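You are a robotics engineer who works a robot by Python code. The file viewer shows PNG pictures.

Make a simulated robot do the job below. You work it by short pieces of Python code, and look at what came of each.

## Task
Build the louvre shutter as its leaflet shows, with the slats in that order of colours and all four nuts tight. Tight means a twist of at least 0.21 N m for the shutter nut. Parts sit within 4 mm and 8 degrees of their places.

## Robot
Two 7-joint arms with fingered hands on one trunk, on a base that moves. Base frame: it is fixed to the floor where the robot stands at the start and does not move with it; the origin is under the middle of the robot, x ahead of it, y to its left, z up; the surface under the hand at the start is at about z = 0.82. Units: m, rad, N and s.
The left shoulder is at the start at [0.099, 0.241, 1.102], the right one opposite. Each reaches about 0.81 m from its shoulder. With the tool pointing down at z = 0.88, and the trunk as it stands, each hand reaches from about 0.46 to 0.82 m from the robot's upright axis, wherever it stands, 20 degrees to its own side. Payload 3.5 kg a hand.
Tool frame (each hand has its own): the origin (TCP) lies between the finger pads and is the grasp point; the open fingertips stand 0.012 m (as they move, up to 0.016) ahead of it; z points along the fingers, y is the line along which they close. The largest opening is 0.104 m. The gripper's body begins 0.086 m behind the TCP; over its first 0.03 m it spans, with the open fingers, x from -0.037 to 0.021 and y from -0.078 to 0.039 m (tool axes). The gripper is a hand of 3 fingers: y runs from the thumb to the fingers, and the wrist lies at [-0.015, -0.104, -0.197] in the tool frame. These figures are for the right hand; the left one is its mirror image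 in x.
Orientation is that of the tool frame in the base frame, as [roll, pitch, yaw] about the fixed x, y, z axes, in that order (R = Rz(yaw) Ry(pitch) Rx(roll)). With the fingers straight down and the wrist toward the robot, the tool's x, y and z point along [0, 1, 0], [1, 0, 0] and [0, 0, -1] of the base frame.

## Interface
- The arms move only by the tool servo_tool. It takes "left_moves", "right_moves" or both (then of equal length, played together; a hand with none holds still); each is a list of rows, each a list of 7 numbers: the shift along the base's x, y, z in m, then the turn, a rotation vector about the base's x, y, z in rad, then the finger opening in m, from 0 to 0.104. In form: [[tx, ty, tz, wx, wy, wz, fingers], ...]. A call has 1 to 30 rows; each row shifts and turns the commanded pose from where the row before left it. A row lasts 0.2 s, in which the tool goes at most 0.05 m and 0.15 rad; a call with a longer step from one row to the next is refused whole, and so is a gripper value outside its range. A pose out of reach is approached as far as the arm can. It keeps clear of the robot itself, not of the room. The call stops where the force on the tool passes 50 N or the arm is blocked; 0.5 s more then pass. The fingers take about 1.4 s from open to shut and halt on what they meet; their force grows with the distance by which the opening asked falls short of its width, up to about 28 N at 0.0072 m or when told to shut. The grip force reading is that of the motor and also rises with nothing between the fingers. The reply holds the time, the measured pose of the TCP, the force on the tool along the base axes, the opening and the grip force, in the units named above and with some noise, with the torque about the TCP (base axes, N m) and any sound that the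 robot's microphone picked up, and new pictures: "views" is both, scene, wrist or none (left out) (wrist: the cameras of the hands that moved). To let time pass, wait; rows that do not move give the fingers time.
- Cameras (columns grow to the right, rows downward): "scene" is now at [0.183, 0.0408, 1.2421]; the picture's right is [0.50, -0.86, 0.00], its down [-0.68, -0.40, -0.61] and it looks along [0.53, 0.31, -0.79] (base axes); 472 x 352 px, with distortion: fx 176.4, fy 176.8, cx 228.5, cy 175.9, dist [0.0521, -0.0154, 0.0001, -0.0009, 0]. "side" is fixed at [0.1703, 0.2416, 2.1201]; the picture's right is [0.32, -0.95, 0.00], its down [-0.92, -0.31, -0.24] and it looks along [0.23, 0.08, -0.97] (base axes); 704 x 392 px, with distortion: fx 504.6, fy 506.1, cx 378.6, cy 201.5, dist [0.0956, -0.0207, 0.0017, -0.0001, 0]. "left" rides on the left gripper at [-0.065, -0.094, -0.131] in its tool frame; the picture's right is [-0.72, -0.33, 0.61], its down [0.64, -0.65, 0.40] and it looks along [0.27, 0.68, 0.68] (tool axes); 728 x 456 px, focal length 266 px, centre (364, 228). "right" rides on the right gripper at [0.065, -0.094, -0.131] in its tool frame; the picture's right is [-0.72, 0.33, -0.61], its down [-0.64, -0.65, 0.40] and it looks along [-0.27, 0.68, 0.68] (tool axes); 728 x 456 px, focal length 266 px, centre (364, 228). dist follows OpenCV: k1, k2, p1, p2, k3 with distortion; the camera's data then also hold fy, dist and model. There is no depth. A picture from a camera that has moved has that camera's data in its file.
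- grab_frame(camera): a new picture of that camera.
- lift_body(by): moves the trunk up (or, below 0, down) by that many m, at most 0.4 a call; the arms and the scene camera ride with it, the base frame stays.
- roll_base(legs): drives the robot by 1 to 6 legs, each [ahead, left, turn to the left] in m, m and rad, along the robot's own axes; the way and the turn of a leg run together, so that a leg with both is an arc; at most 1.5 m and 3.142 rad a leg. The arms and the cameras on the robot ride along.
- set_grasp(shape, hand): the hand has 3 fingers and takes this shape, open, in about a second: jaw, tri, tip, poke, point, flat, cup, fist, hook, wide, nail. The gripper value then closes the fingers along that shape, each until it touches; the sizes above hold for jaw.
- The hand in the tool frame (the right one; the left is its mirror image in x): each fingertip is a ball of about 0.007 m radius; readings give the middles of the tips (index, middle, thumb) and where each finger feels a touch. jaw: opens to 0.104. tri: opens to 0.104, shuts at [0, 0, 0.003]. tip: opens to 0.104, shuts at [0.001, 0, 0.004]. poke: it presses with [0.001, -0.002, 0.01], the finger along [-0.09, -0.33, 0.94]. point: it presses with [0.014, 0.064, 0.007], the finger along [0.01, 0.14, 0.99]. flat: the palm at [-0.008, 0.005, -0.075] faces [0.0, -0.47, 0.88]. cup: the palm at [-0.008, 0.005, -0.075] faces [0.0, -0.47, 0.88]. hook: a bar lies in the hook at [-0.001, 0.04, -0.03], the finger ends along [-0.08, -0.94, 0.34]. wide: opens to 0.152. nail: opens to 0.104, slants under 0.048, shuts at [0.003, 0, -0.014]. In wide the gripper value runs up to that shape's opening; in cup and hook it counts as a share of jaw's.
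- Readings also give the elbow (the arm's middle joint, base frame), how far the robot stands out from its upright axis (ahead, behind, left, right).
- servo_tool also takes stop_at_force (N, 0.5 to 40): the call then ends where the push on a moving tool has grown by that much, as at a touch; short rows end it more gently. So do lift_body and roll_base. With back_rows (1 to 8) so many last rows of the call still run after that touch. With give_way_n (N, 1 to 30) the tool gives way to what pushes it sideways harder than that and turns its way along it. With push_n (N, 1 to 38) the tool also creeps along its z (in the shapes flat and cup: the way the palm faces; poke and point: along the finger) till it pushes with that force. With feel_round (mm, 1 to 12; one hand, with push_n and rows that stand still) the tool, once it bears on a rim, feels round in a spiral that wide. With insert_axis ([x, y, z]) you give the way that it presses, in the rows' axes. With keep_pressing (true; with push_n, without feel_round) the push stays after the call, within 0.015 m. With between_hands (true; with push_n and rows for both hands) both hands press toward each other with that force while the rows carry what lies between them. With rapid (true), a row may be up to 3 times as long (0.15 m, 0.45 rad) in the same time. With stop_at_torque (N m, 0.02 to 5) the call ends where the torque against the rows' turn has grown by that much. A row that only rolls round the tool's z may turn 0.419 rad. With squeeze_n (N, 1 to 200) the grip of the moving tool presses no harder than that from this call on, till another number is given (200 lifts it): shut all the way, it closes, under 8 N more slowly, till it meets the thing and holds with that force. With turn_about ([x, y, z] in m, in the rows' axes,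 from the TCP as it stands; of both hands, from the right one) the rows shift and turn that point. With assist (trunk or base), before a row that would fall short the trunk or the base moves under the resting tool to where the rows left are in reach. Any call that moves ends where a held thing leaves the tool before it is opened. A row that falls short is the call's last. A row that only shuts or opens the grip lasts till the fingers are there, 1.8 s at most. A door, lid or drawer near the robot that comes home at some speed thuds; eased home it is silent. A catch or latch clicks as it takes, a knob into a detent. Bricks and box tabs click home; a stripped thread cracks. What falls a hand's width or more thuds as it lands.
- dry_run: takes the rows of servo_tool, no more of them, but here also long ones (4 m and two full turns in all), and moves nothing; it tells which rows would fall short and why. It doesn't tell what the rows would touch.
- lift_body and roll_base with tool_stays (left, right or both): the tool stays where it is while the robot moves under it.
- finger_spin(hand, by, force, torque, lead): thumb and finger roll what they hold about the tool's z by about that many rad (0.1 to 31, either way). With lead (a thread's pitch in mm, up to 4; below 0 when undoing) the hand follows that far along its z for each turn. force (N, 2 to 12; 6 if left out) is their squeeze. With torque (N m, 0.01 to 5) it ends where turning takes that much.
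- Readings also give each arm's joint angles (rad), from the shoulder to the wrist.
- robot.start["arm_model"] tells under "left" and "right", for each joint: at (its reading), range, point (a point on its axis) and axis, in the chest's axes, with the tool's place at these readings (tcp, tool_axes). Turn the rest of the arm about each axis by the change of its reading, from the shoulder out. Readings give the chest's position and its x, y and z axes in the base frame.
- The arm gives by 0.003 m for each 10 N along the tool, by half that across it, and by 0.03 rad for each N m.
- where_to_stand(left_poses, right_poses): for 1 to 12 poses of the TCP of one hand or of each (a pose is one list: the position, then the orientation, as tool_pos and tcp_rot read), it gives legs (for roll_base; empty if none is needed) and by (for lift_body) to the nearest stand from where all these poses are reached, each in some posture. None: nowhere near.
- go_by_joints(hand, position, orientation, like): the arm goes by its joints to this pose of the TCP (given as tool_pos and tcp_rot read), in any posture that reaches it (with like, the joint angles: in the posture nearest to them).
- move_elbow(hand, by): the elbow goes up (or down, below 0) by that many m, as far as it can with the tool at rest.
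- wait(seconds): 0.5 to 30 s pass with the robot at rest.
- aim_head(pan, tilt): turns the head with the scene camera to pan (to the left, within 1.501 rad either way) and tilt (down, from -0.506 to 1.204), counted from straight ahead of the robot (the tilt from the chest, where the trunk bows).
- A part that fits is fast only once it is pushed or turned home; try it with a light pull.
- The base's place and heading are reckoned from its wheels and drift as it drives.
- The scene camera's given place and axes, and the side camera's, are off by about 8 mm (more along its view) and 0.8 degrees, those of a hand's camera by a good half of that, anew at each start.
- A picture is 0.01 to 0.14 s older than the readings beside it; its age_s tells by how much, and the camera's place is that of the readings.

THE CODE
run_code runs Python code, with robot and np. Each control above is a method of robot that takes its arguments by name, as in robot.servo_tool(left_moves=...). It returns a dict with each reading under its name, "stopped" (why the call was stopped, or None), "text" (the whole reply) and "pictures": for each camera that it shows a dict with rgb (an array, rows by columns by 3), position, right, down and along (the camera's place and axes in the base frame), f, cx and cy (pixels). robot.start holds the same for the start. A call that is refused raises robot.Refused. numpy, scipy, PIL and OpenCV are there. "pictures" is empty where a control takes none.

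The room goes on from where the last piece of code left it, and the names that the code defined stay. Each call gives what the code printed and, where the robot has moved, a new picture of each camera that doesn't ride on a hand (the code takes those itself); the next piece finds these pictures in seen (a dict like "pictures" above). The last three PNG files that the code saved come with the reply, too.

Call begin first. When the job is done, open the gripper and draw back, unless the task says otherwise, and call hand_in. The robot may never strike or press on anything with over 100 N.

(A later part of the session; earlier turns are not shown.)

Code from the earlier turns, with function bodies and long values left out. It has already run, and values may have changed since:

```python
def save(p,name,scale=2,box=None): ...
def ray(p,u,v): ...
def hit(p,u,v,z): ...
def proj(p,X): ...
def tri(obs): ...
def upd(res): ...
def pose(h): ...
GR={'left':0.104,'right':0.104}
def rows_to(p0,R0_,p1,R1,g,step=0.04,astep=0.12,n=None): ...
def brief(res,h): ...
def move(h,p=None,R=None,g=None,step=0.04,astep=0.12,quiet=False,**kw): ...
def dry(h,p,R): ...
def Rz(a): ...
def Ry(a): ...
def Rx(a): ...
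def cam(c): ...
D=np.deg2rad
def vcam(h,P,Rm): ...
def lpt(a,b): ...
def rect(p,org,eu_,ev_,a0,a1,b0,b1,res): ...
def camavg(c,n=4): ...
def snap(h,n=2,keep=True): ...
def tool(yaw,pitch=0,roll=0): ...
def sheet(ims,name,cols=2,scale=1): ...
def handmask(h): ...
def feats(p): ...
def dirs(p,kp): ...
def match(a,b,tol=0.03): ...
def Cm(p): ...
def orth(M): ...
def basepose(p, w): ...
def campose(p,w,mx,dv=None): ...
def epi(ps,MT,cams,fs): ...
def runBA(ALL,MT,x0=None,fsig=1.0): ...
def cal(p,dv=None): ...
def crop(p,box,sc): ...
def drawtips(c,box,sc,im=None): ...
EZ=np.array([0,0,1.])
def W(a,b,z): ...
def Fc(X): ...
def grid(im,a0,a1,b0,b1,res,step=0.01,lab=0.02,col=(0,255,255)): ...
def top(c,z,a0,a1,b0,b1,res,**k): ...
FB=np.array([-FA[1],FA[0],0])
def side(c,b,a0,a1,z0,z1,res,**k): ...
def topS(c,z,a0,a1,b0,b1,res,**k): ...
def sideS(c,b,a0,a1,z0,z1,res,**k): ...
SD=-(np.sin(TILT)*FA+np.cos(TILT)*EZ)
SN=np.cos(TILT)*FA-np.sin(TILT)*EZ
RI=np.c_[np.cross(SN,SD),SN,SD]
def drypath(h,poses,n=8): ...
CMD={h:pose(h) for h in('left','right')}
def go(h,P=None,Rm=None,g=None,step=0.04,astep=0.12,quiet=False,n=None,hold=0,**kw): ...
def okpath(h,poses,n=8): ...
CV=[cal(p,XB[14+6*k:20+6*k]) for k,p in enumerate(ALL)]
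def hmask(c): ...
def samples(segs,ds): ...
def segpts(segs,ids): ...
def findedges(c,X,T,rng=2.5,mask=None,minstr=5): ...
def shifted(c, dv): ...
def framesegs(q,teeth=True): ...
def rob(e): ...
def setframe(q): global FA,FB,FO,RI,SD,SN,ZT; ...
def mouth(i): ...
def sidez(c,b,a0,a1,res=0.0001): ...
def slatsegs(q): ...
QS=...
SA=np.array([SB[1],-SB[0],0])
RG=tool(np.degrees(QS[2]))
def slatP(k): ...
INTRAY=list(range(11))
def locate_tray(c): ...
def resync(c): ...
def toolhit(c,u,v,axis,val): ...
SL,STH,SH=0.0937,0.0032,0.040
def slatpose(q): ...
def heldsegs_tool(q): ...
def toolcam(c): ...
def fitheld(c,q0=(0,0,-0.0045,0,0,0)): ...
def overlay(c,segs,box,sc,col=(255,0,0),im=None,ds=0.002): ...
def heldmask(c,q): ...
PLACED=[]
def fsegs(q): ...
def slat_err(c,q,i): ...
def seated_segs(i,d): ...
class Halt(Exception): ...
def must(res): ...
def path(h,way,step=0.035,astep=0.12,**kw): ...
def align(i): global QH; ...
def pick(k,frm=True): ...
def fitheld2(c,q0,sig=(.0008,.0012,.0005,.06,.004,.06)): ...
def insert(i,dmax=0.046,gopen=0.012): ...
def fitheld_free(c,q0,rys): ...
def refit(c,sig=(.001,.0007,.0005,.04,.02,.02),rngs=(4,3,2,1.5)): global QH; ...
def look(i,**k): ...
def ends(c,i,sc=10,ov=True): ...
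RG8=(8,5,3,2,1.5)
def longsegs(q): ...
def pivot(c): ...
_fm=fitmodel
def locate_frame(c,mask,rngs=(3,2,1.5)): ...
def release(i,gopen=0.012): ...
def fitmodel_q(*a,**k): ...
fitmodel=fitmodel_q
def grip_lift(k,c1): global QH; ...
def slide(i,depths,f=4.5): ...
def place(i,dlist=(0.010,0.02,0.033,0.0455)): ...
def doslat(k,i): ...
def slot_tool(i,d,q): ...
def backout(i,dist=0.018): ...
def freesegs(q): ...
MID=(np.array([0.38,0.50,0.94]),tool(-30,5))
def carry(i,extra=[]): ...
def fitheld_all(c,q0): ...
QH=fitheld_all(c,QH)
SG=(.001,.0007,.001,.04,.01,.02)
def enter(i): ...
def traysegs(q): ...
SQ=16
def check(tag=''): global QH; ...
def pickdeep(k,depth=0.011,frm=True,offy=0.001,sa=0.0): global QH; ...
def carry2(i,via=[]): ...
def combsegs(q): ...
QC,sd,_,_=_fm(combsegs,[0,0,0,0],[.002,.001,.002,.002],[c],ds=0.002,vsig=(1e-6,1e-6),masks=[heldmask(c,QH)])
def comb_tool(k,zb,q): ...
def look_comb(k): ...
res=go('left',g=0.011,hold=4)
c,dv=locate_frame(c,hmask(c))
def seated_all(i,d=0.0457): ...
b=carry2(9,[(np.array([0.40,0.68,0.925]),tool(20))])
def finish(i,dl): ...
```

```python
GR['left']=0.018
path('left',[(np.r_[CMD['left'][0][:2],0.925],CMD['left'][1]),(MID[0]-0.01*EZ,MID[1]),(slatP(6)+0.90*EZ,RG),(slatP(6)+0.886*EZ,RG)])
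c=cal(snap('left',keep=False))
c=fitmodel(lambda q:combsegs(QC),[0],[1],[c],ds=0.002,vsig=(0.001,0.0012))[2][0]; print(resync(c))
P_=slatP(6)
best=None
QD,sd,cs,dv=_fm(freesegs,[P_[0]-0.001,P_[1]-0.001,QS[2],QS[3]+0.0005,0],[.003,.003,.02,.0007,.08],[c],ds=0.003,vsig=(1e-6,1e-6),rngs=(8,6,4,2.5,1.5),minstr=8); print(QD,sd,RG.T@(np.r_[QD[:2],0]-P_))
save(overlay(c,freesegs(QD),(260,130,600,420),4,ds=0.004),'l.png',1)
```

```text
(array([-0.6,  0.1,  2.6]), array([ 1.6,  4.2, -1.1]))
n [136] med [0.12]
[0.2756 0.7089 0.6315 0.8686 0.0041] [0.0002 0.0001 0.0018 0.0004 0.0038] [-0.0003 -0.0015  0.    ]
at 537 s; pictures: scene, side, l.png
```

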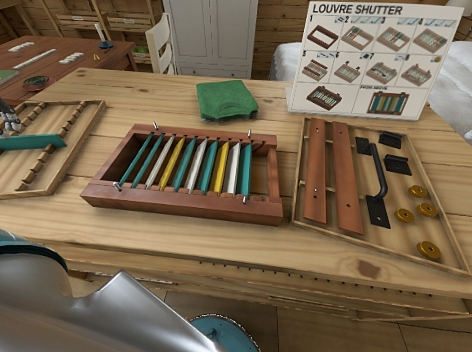

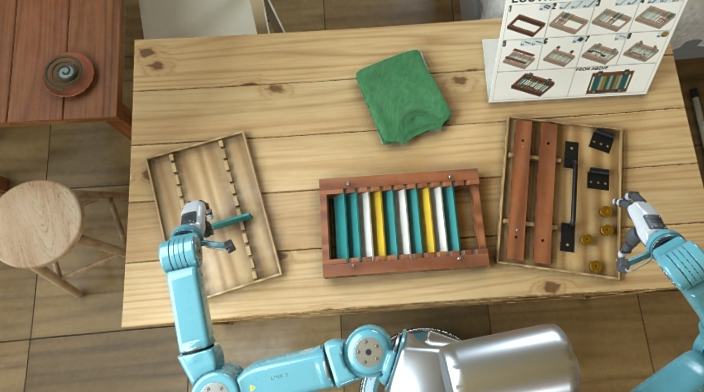

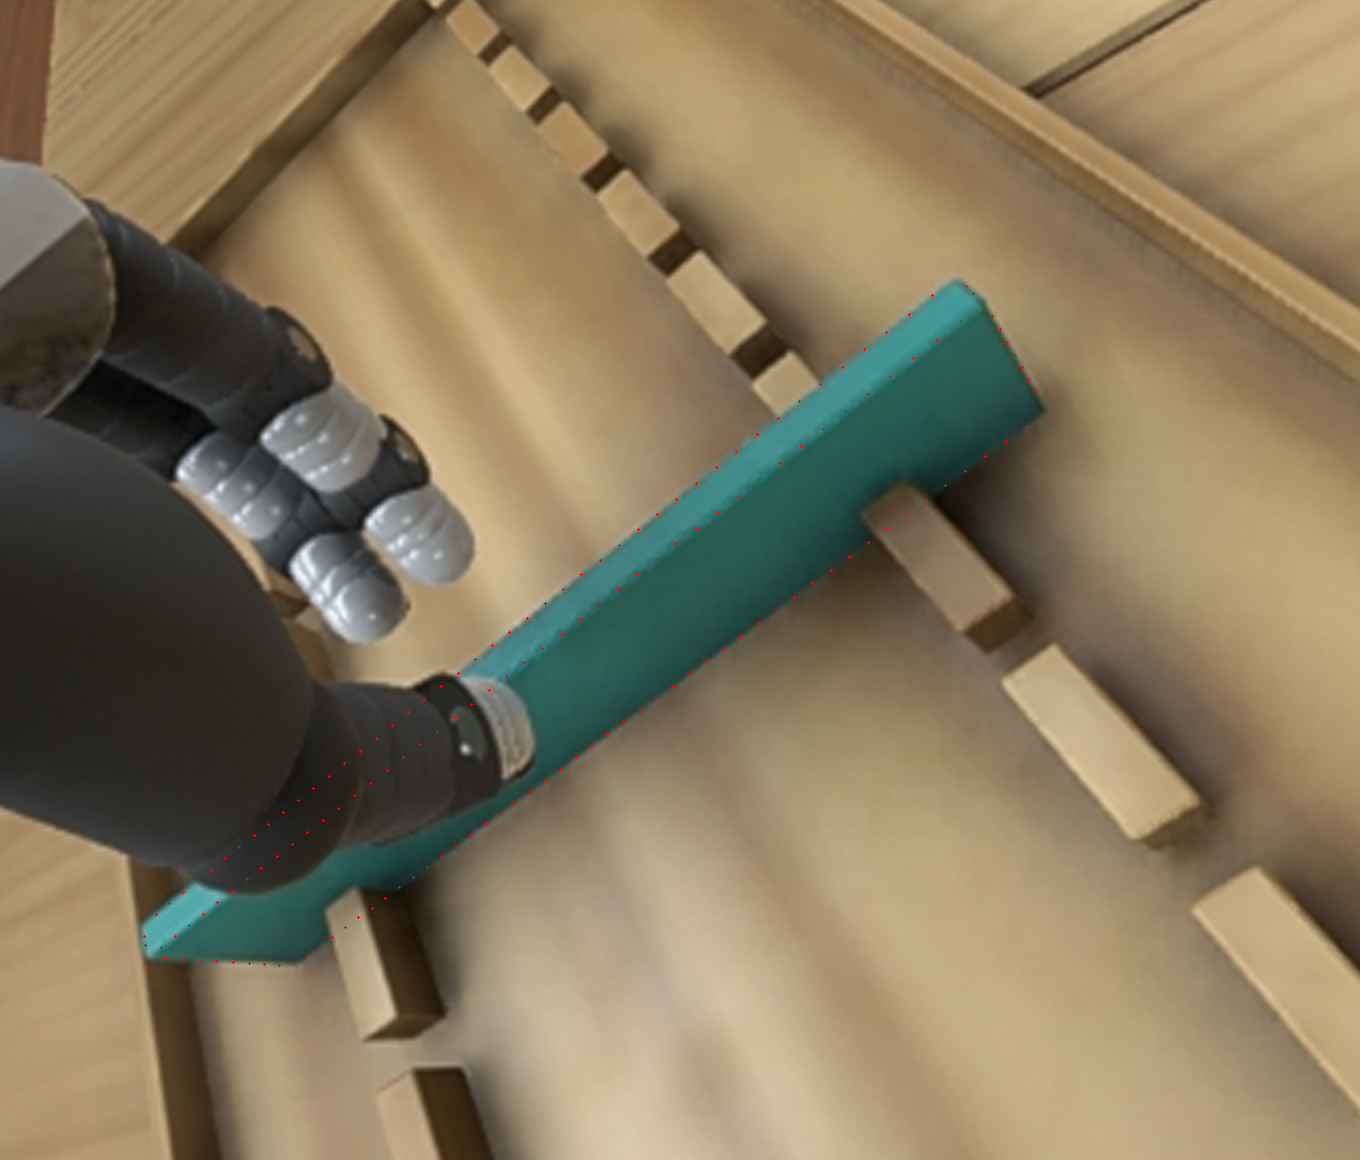

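```python
PD=np.array([QD[0],QD[1],QD[3]])
must(go('left',PD+0.012*EZ,RG,g=0.012,hold=1,quiet=True))
must(go('left',PD-0.009*EZ,RG,step=0.004,stop_at_force=3))
res=must(go('left',g=0.0,hold=3,squeeze_n=SQ)); print(res.get('left_touch'))
must(go('left',np.r_[PD[:2],0.882],step=0.006,quiet=True))
must(go('left',np.r_[PD[:2],0.91],step=0.012,quiet=True))
QH=np.array([0,-0.0006,-0.009,0.015,0,0]); check('lift')
b=carry2(10,[(slatP(6)+0.925*EZ+0.04*SA,RG)]); save(b,'b.png',1)
finish(10,(0.009,0.016))
```

```text
left t 539.1 pos [0.2752 0.7075 0.8569] err mm [-0.4 -1.4 -2.7] mrad [ 1.  4. -0.] F [0.0, 0.3, 0.5] w 0.0113 gf 0.1 | stop: None 
left t 540.7 pos [0.2749 0.7077 0.8567] err mm [-0.7 -1.2 -2.9] mrad [1. 5. 3.] F [0.76, 0.65, 0.19] w 0.0032 gf 15.2 | stop: None 
[[-0.0073, 0.0036, 0.0049], [0.011, 0.0026, 0.0043], [0.0004, -0.0034, 0.0021]]
n [171] med [0.09]
check lift [  0.2  -1.8  -9.9   1.3 -27.5  19.4] 0.003 15.9
n [163] med [0.16]
check mid [  0.8  -2.1  -9.9  -1.3 -32.5   9.5] 0.003 15.7
n [173] med [0.16]
check over [ -0.4  -1.2  -9.8  40.3 -21.9  -6.5] 0.003 15.6
over sync (array([-1.4, -2. , -1. ]), array([-3.3, -5.8,  4.7]))
n [178] med [0.15]
check near [ -0.3  -1.3  -9.8  40.7 -14.2 -17. ] 0.0028 15.6
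err [[0.8, 1.6, -16.6], [0.8, -0.8, -18.0]] [ 0.   0.4 -0.7] held [ -0.3  -1.3  -9.9  40.1 -14.8 -16.5] dv [ 0.7  0.1 -0.1 -0.5 -0.9 -0.6] F [-0.3 -0.1 -0.2]
err [[1.2, -0.8, -7.0], [1.2, -2.9, -8.4]] [-0.   0.4 -0.6] held [  0.4  -1.4 -10.2  41.7  -9.7 -31.7] dv [-0.3  0.6 -0.   0.1  0.   0.6] F [-0.2  0.2 -0. ]
err [[0.2, -2.5, -6.0], [0.1, 2.7, -6.1]] [0.9 0.  1.6] held [  0.2  -1.4 -10.   54.9  -6.1  -1.1] dv [ 0.6  0.  -0.9 -0.6 -0.8 -0.8] F [-0.2 -0.4  0.3]
err [[-0.8, -0.4, -7.3], [-0.8, 0.2, -6.8]] [ 0.3 -0.2  0.2] held [  0.1  -1.3 -10.   55.6  -6.7   2.4] dv [-0.4 -0.6  0.4 -0.5 -0.9 -0.5] F [ 0.  -0.1  0.1]
err [[-0.9, 0.6, -5.0], [-0.9, 1.2, -4.5]] [-0.3 -0.1  0.2] held [  0.2  -1.4 -10.   55.2  -7.8   2.7] dv [ 0.1 -0.5 -0.4 -0.1 -0.4  0.4] F [-0.2 -0.   0.5]
err [[0.8, -0.4, -6.9], [0.8, -3.5, -7.3]] [-0.   0.1 -1. ] held [  0.3  -1.3 -10.   59.4  -7.7 -12.3] dv [ 0.5  0.4 -0.6 -0.2 -0.6  0.4] F [-0.3  0.5  0.2]
err [[-0.6, -2.0, -4.3], [-0.6, -1.4, -4.6]] [0.3 0.1 0.2] held [  0.3  -1.2 -10.1  61.1  -7.  -12.7] dv [ 0.3  0.7 -0.1 -0.2  0.2 -0.4] F [-0.   0.3  0.5]
Traceback (most recent call last):
  File "code69", line 10, in <module>
    finish(10,(0.009,0.016))
    ~~~~~~^^^^^^^^^^^^^^^^^^
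  File "code67", line 8, in finish
    ims=enter(i); slide(i,dl)
  File "code56", line 10, in enter
    else: sheet(ends(c,i,5),'l.png',2,2); raise Halt('no align')
                                          ^^^^^^^^^^^^^^^^^^^^^^
Halt: no align
at 563 s; pictures: scene, side, b.png, l.png
```

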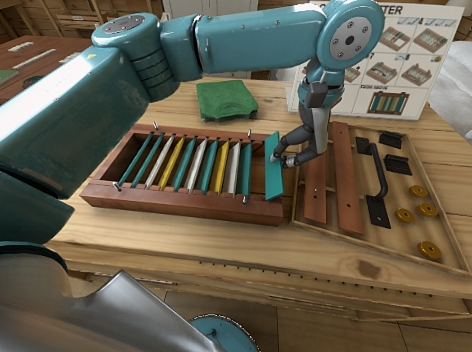

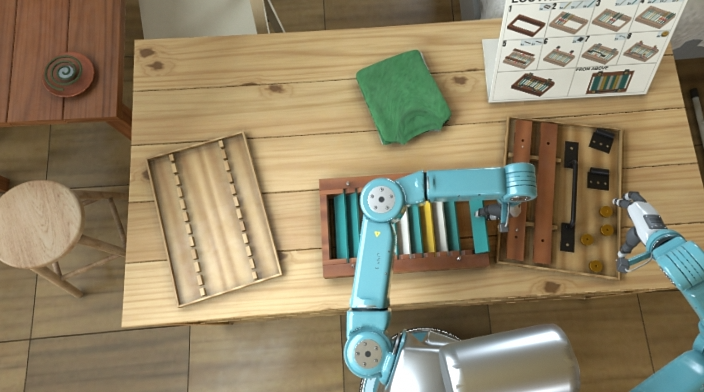

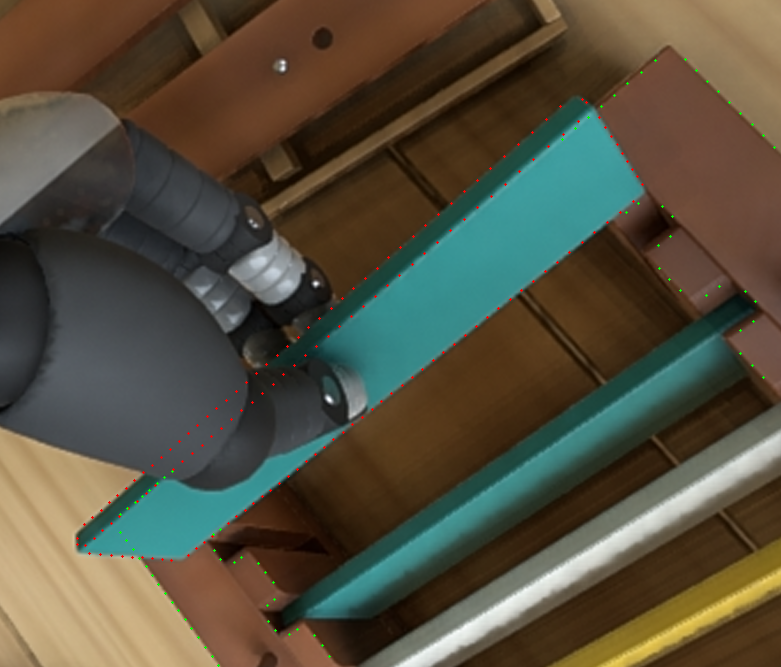

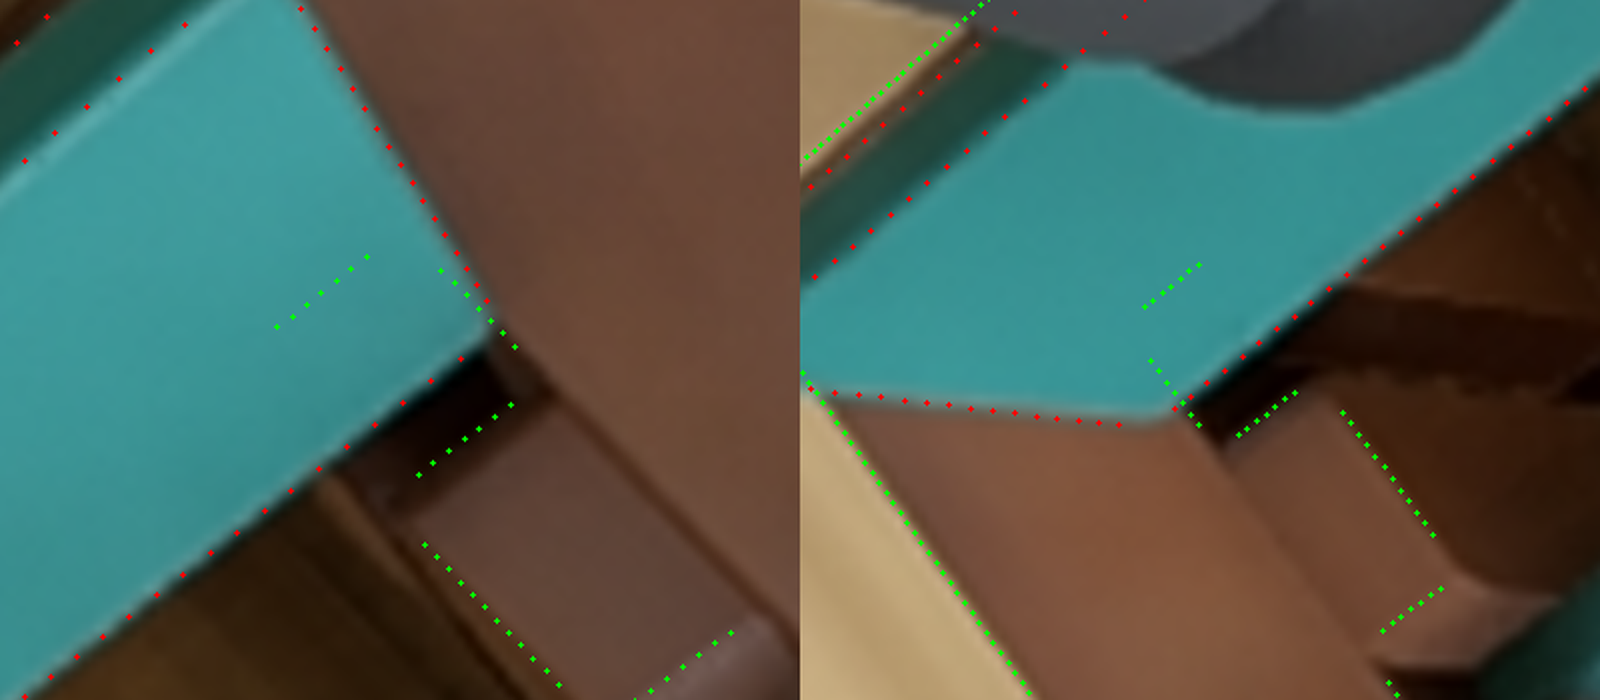

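```python
go('left',*slot_tool(10,-0.0015,QH),step=0.002,astep=0.03,quiet=True)
c,er=look(10,rngs=RG8,sig=SG)
if np.abs(er[0][:,1]+0.3).max()<1.3:
    must(go('left',*slot_tool(10,0.004,QH),step=0.002,stop_at_force=3,quiet=True))
    q_=QH.copy(); c,er=look(10,sig=SG)
    if abs(QH[4]-q_[4])<0.018:
        slide(10,(0.010,0.016))
        must(go('left',g=0.011,hold=4,quiet=True))
        must(go('left',CMD['left'][0]-0.015*SD+0.003*EZ,step=0.008,stop_at_force=3,quiet=True)); PLACED.append(10)
        c=cal(snap('left',keep=False)); c,dv=locate_frame(c,hmask(c)); resync(c); print(dv*1000)
save(overlay(c,seated_all(10)+seated_all(9),(230,130,570,420),4,ds=0.004),'l.png',1)
```

```text
err [[0.3, -0.6, -1.7], [0.3, -0.3, -2.0]] [0.6 0.1 0.1] held [  0.3  -1.2 -10.1  65.   -7.9 -14.7] dv [ 0.   0.4 -0.1 -0.   0.1  0.6] F [0.1 0.  0.1]
err [[-0.8, -0.1, 1.4], [-0.8, -0.2, 5.5]] [ 1.5 -1.2 -0. ] held [  0.4  -0.6 -10.   99.  -26.6  -7.3] dv [-0.2 -0.1  0.1 -0.2 -0.1 -0.6] F [ 0.8 -0.6  0.2]
at 565 s; pictures: scene, side, l.png
```

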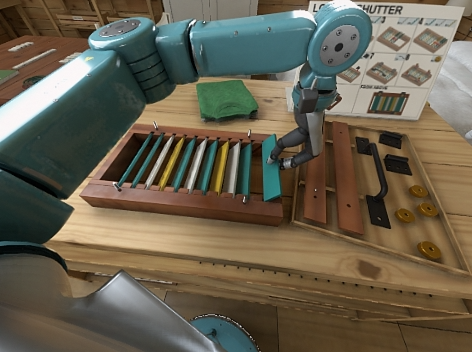

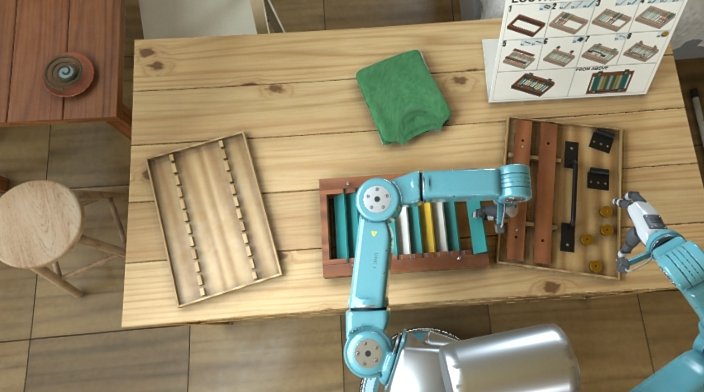

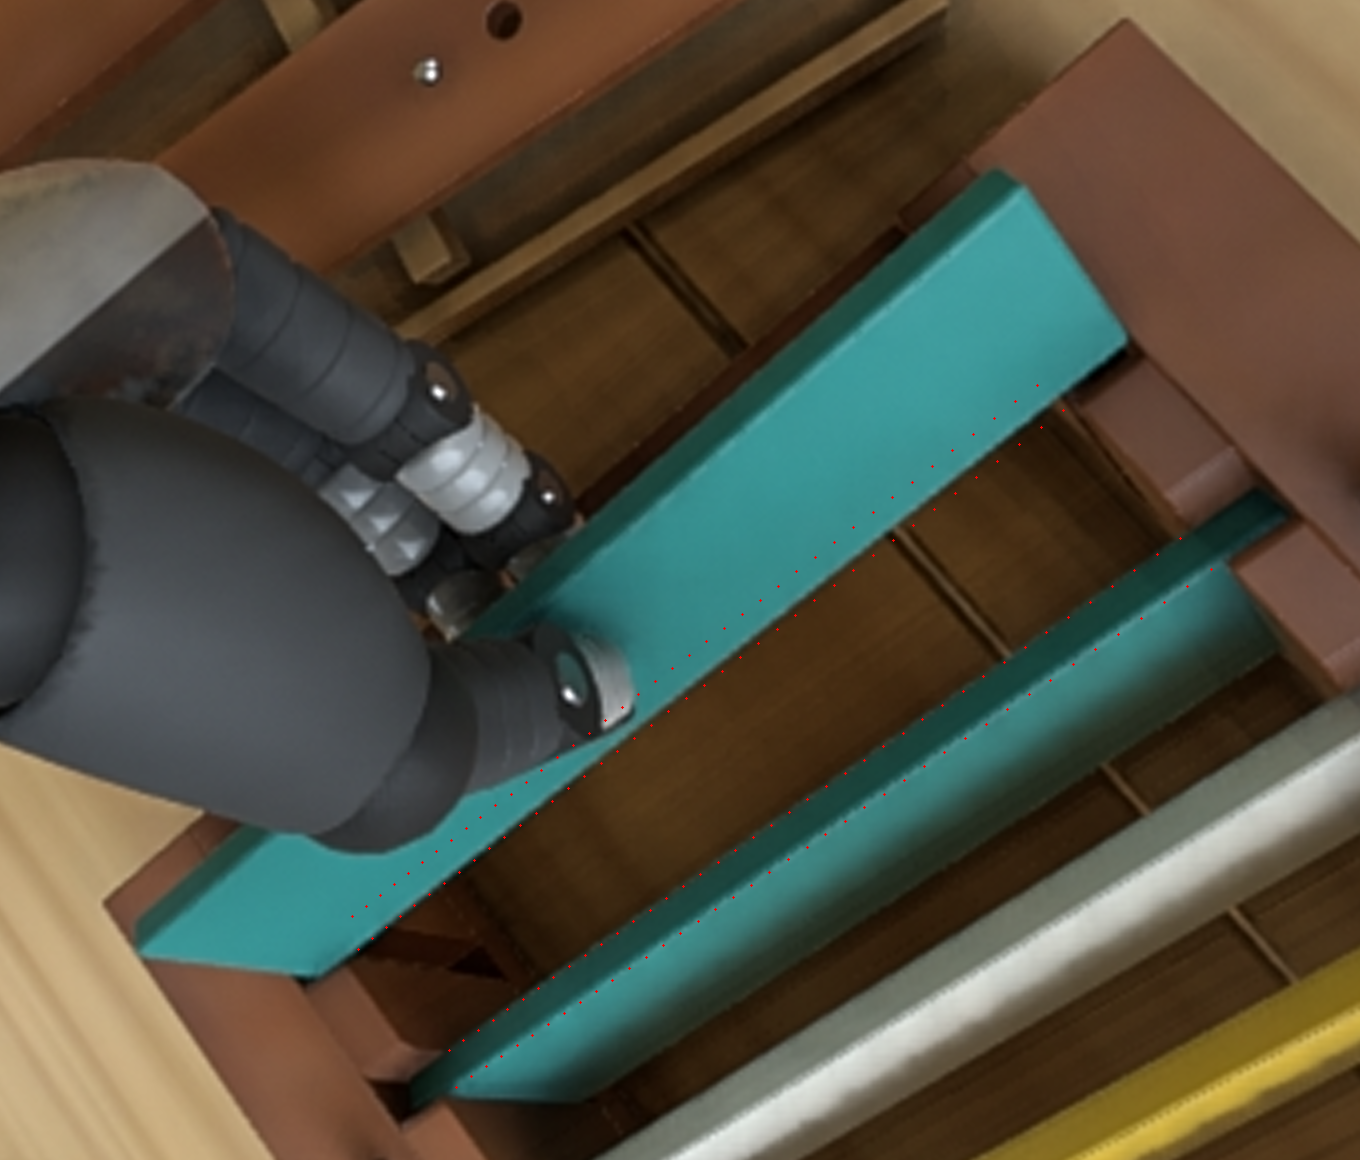

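```python
XB_=0.0
go('left',*slot_tool(10,0.007,QH),n=3,stop_at_force=3,quiet=True)
c,er=look(10,sig=SG)
slide(10,(0.012,0.017))
must(go('left',g=0.011,hold=4,quiet=True))
must(go('left',CMD['left'][0]-0.015*SD+0.003*EZ,step=0.008,stop_at_force=3,quiet=True)); PLACED.append(10)
c=cal(snap('left',keep=False)); c,dv=locate_frame(c,hmask(c)); resync(c); print(dv*1000)
save(overlay(c,seated_all(10)+seated_all(9),(230,130,570,420),4,ds=0.004),'l.png',1)
```

```text
left t 566.4 pos [0.5059 0.0877 0.8839] err mm [-1.  -1.9 -0.1] mrad [14. 16.  6.] F [1.8, 0.6, 0.9] w 0.0022 gf 16.3 | stop: stopped in row 3 (left hand): the force on the tool changed by as much as was asked; the commanded pose now lies on the row's line, as far along as the tool got 
err [[-0.9, -0.7, 3.3], [-0.9, -0.7, 7.2]] [ 2.1 -1.2  0. ] held [  1.   -0.2  -9.9 124.4 -43.6 -14.2] dv [-0.1  0.8  0.5  0.4  0.4  0.2] F [ 2.8 -0.6 -0.2]
0.012 err [[-0.2, 0.2, 10.4], [-0.2, 0.3, 11.0]] pivot [-16.4  -0.5] F [ 1.6 -0.7 -0.1] dv [ 0.5 -0.3  0.2]
0.017 err [[-0.4, -0.2, 16.5], [-0.4, -0.0, 17.2]] pivot [ 2.8 -0.3] F [ 0.4 -0.1 -0.1] dv [0.6 0.4 0.1]
[ 0.0056 -0.6965 -0.3661 -0.0883 -0.4292 -0.6237]
at 573 s; pictures: scene, side, l.png
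```

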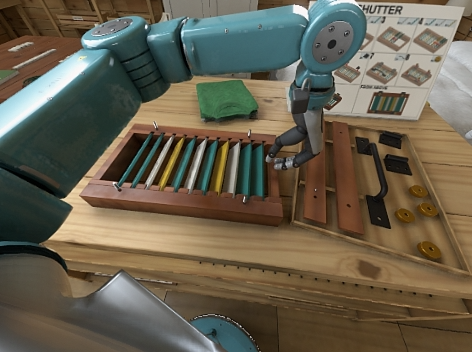

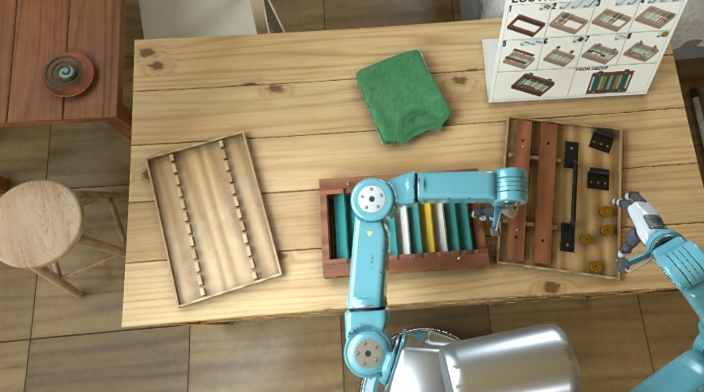

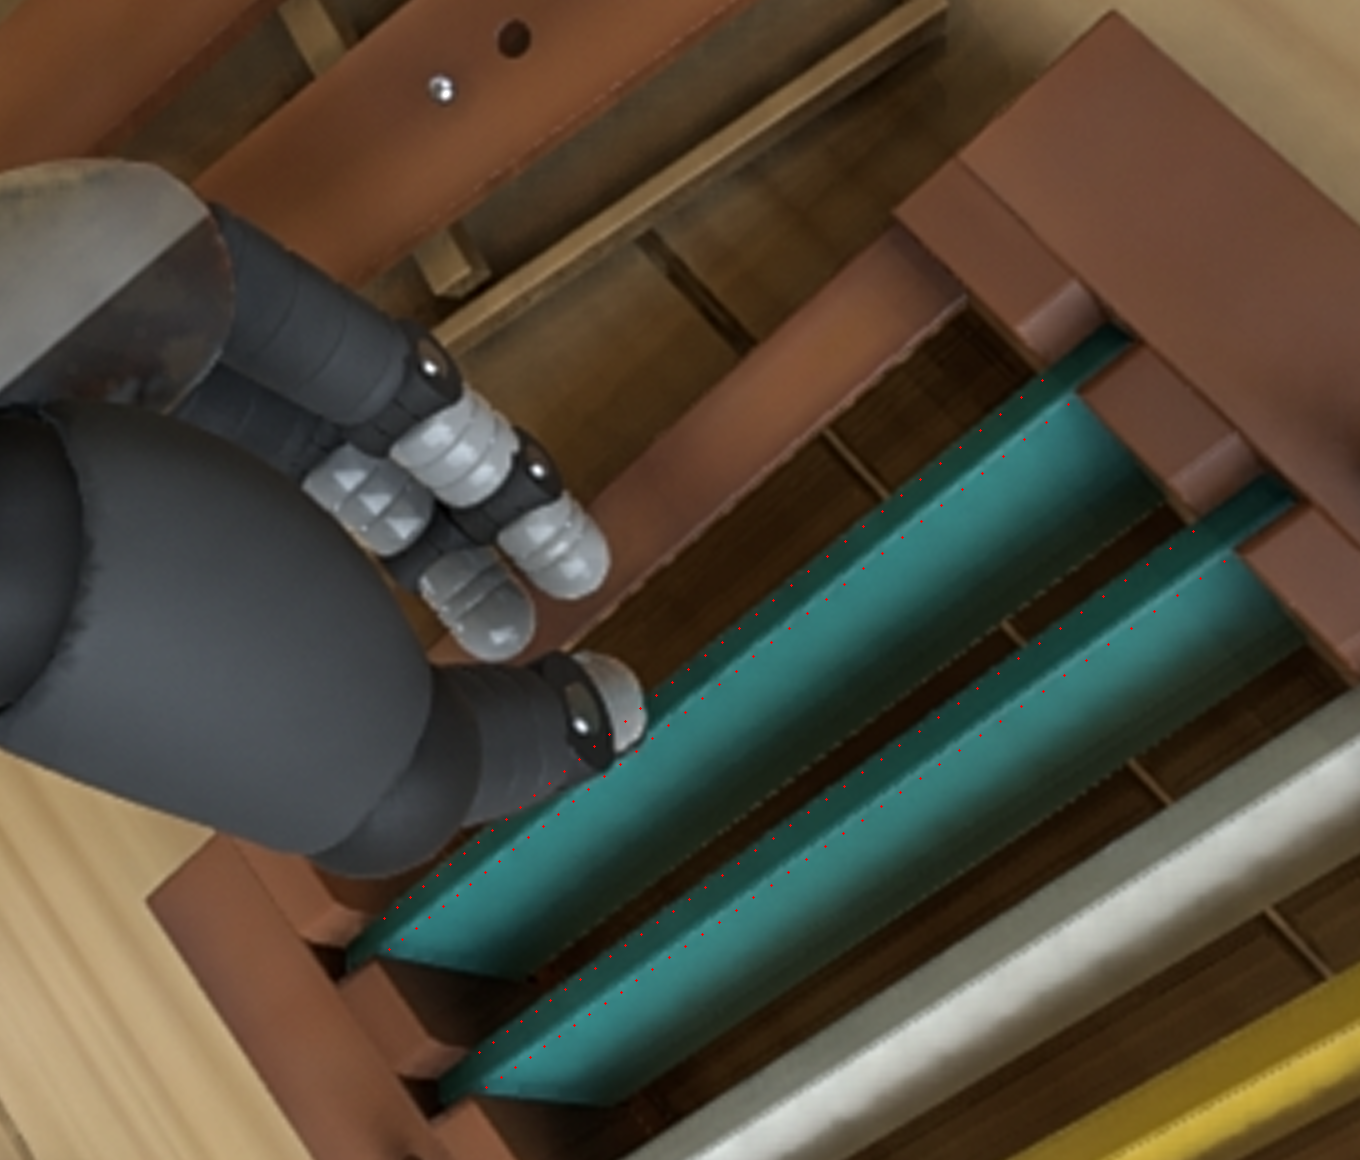

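```python
path('left',[(CMD['left'][0]+0.04*EZ,RI),(W(-0.02,0,0.97),RI)])
c=cal(snap('left',keep=False)); c,dv=locate_frame(c,hmask(c)); resync(c)
save(overlay(c,sum([seated_all(i) for i in range(11)],[]),(150,0,650,456),3,ds=0.006),'l.png',1)
path('left',[(np.array([0.40,0.52,0.97]),tool(-30,5)),(np.array([0.36,0.62,0.98]),tool(-10))])
PO=np.array([0.63,-0.07,0]); PB=np.array([np.cos(D(14)),np.sin(D(14)),0]); PA=np.array([PB[1],-PB[0],0])
def topP(c,z,a0,a1,b0,b1,res,**k): return grid(rect(c,PO+z*EZ,PA,PB,a0,a1,b0,b1,res),a0,a1,b0,b1,res,**k)
sheet([topP(CV[k],0.849,-0.14,0.2,-0.24,0.24,0.0006,lab=0.04) for k in (11,12,13)],'a.png',3)
```

```text
at 580 s; pictures: scene, side, l.png, a.png
```

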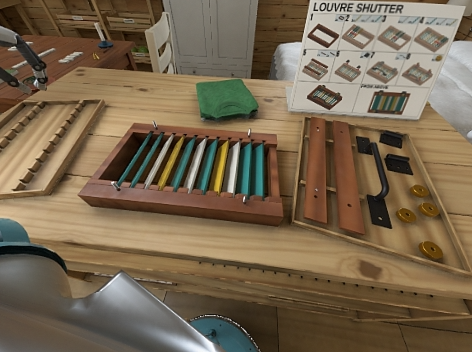

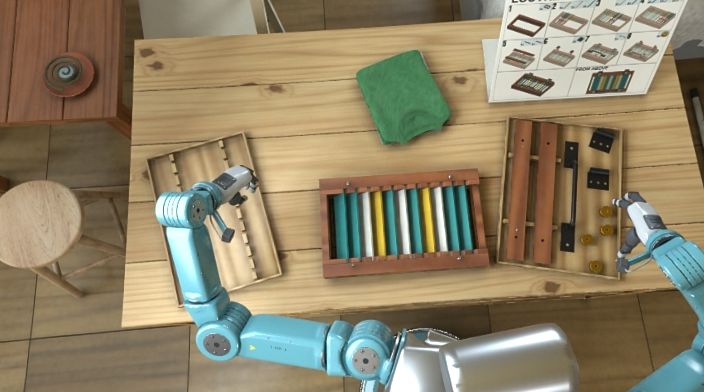

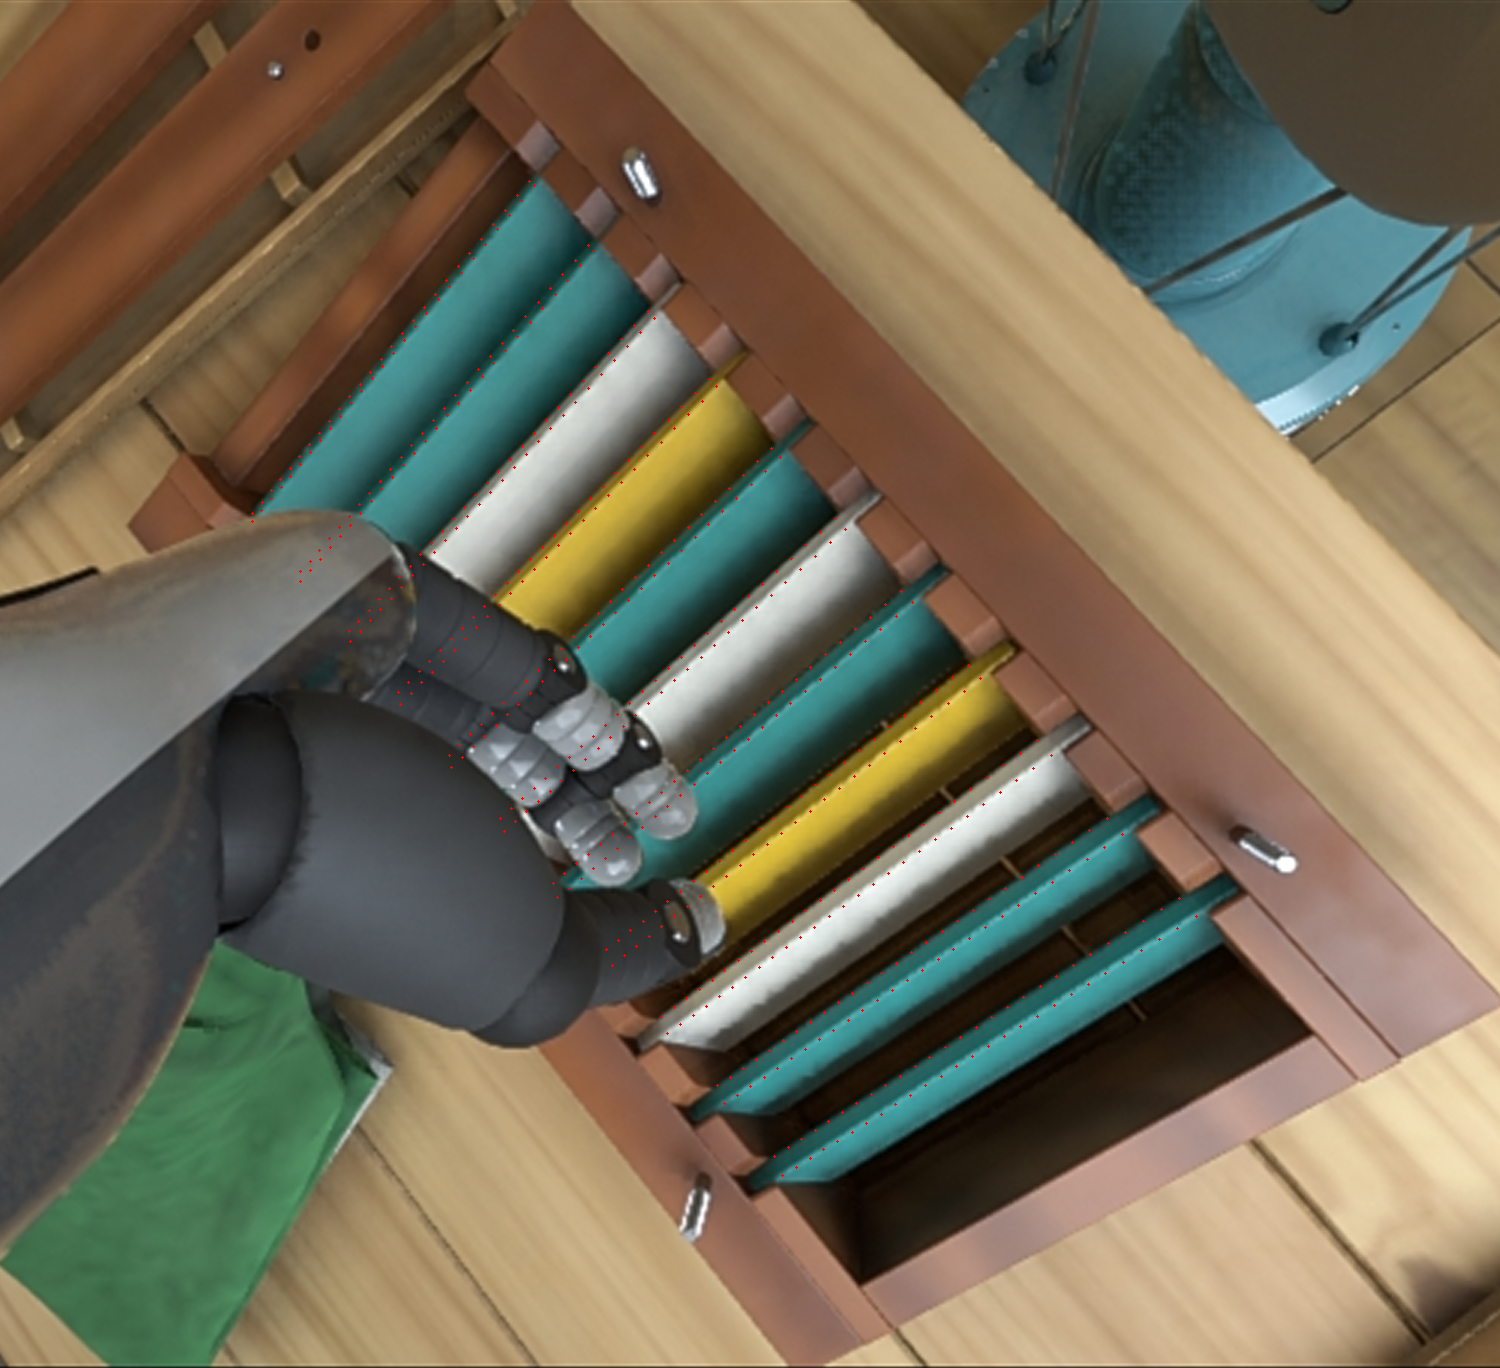

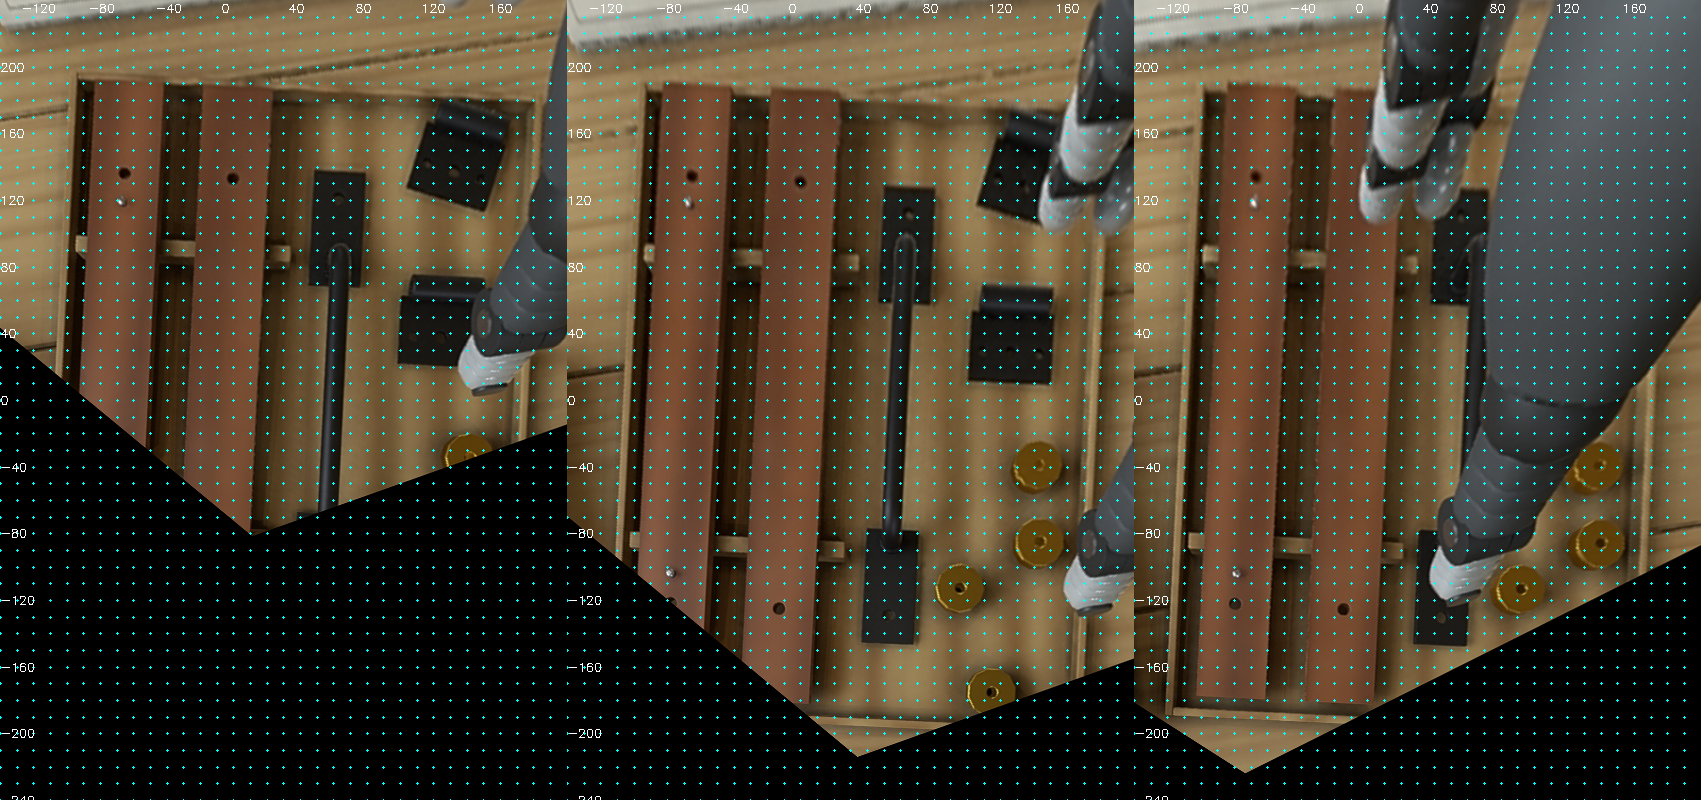

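```python
PB=np.array([np.cos(D(11.2)),np.sin(D(11.2)),0]); PA=np.array([PB[1],-PB[0],0])
def PW(a,b,z): return PO+a*PA+b*PB+z*EZ
def Pc(X): X=np.array(X)-PO; return np.array([X@PA,X@PB,X[2]])
CMD['right']=pose('right'); GR['right']=0.03
PV=[]
for P,Rm in ((PW(0.19,-0.10,0.93),tool(11,10)),(PW(0.19,0.04,0.93),tool(11,5)),(PW(0.19,0.15,0.92),tool(11)),(PW(0.11,0.14,0.93),tool(35)),(PW(0.03,0.15,0.93),tool(11)),(PW(0.03,0.03,0.94),tool(11,10)),(PW(0.03,-0.08,0.93),tool(11,10)),(PW(0.12,-0.10,0.93),tool(30,10))):
    if not okpath('right',[(P,Rm)]): continue
    must(go('right',P,Rm,quiet=True)); p=snap('right',n=3); PV.append(p); print(p['state']['right_joint angles'])
sheet(PV,'r.png')
```

```text
[1.599, 0.913, -0.826, 1.841, 1.251, -1.731, 0.562]
[1.73, 0.56, -0.906, 1.223, 1.045, -1.541, 0.298]
right hand would fall short: row 8 (row 8: the arm is stretched; short by 0.014 m and 0.017 rad; the last pose is in reach with the trunk moved by -0.05 m; with assist the robot looks for a place from which the rows are in reach)
right hand would fall short: row 8 (row 8: the arm is stretched; short by 0.013 m and 0.035 rad; the last pose is in reach with the trunk moved by -0.05 m; with assist the robot looks for a place from which the rows are in reach)
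[1.955, -0.105, -0.977, 0.339, 0.906, -1.204, 0.208]
[1.812, 0.281, -1.019, 1.257, 1.025, -1.679, 0.618]
[1.773, 0.55, -1.08, 1.857, 1.187, -1.77, 0.969]
[1.707, 0.831, -0.979, 1.868, 1.384, -1.625, 0.426]
at 590 s; pictures: scene, side, r.png
```

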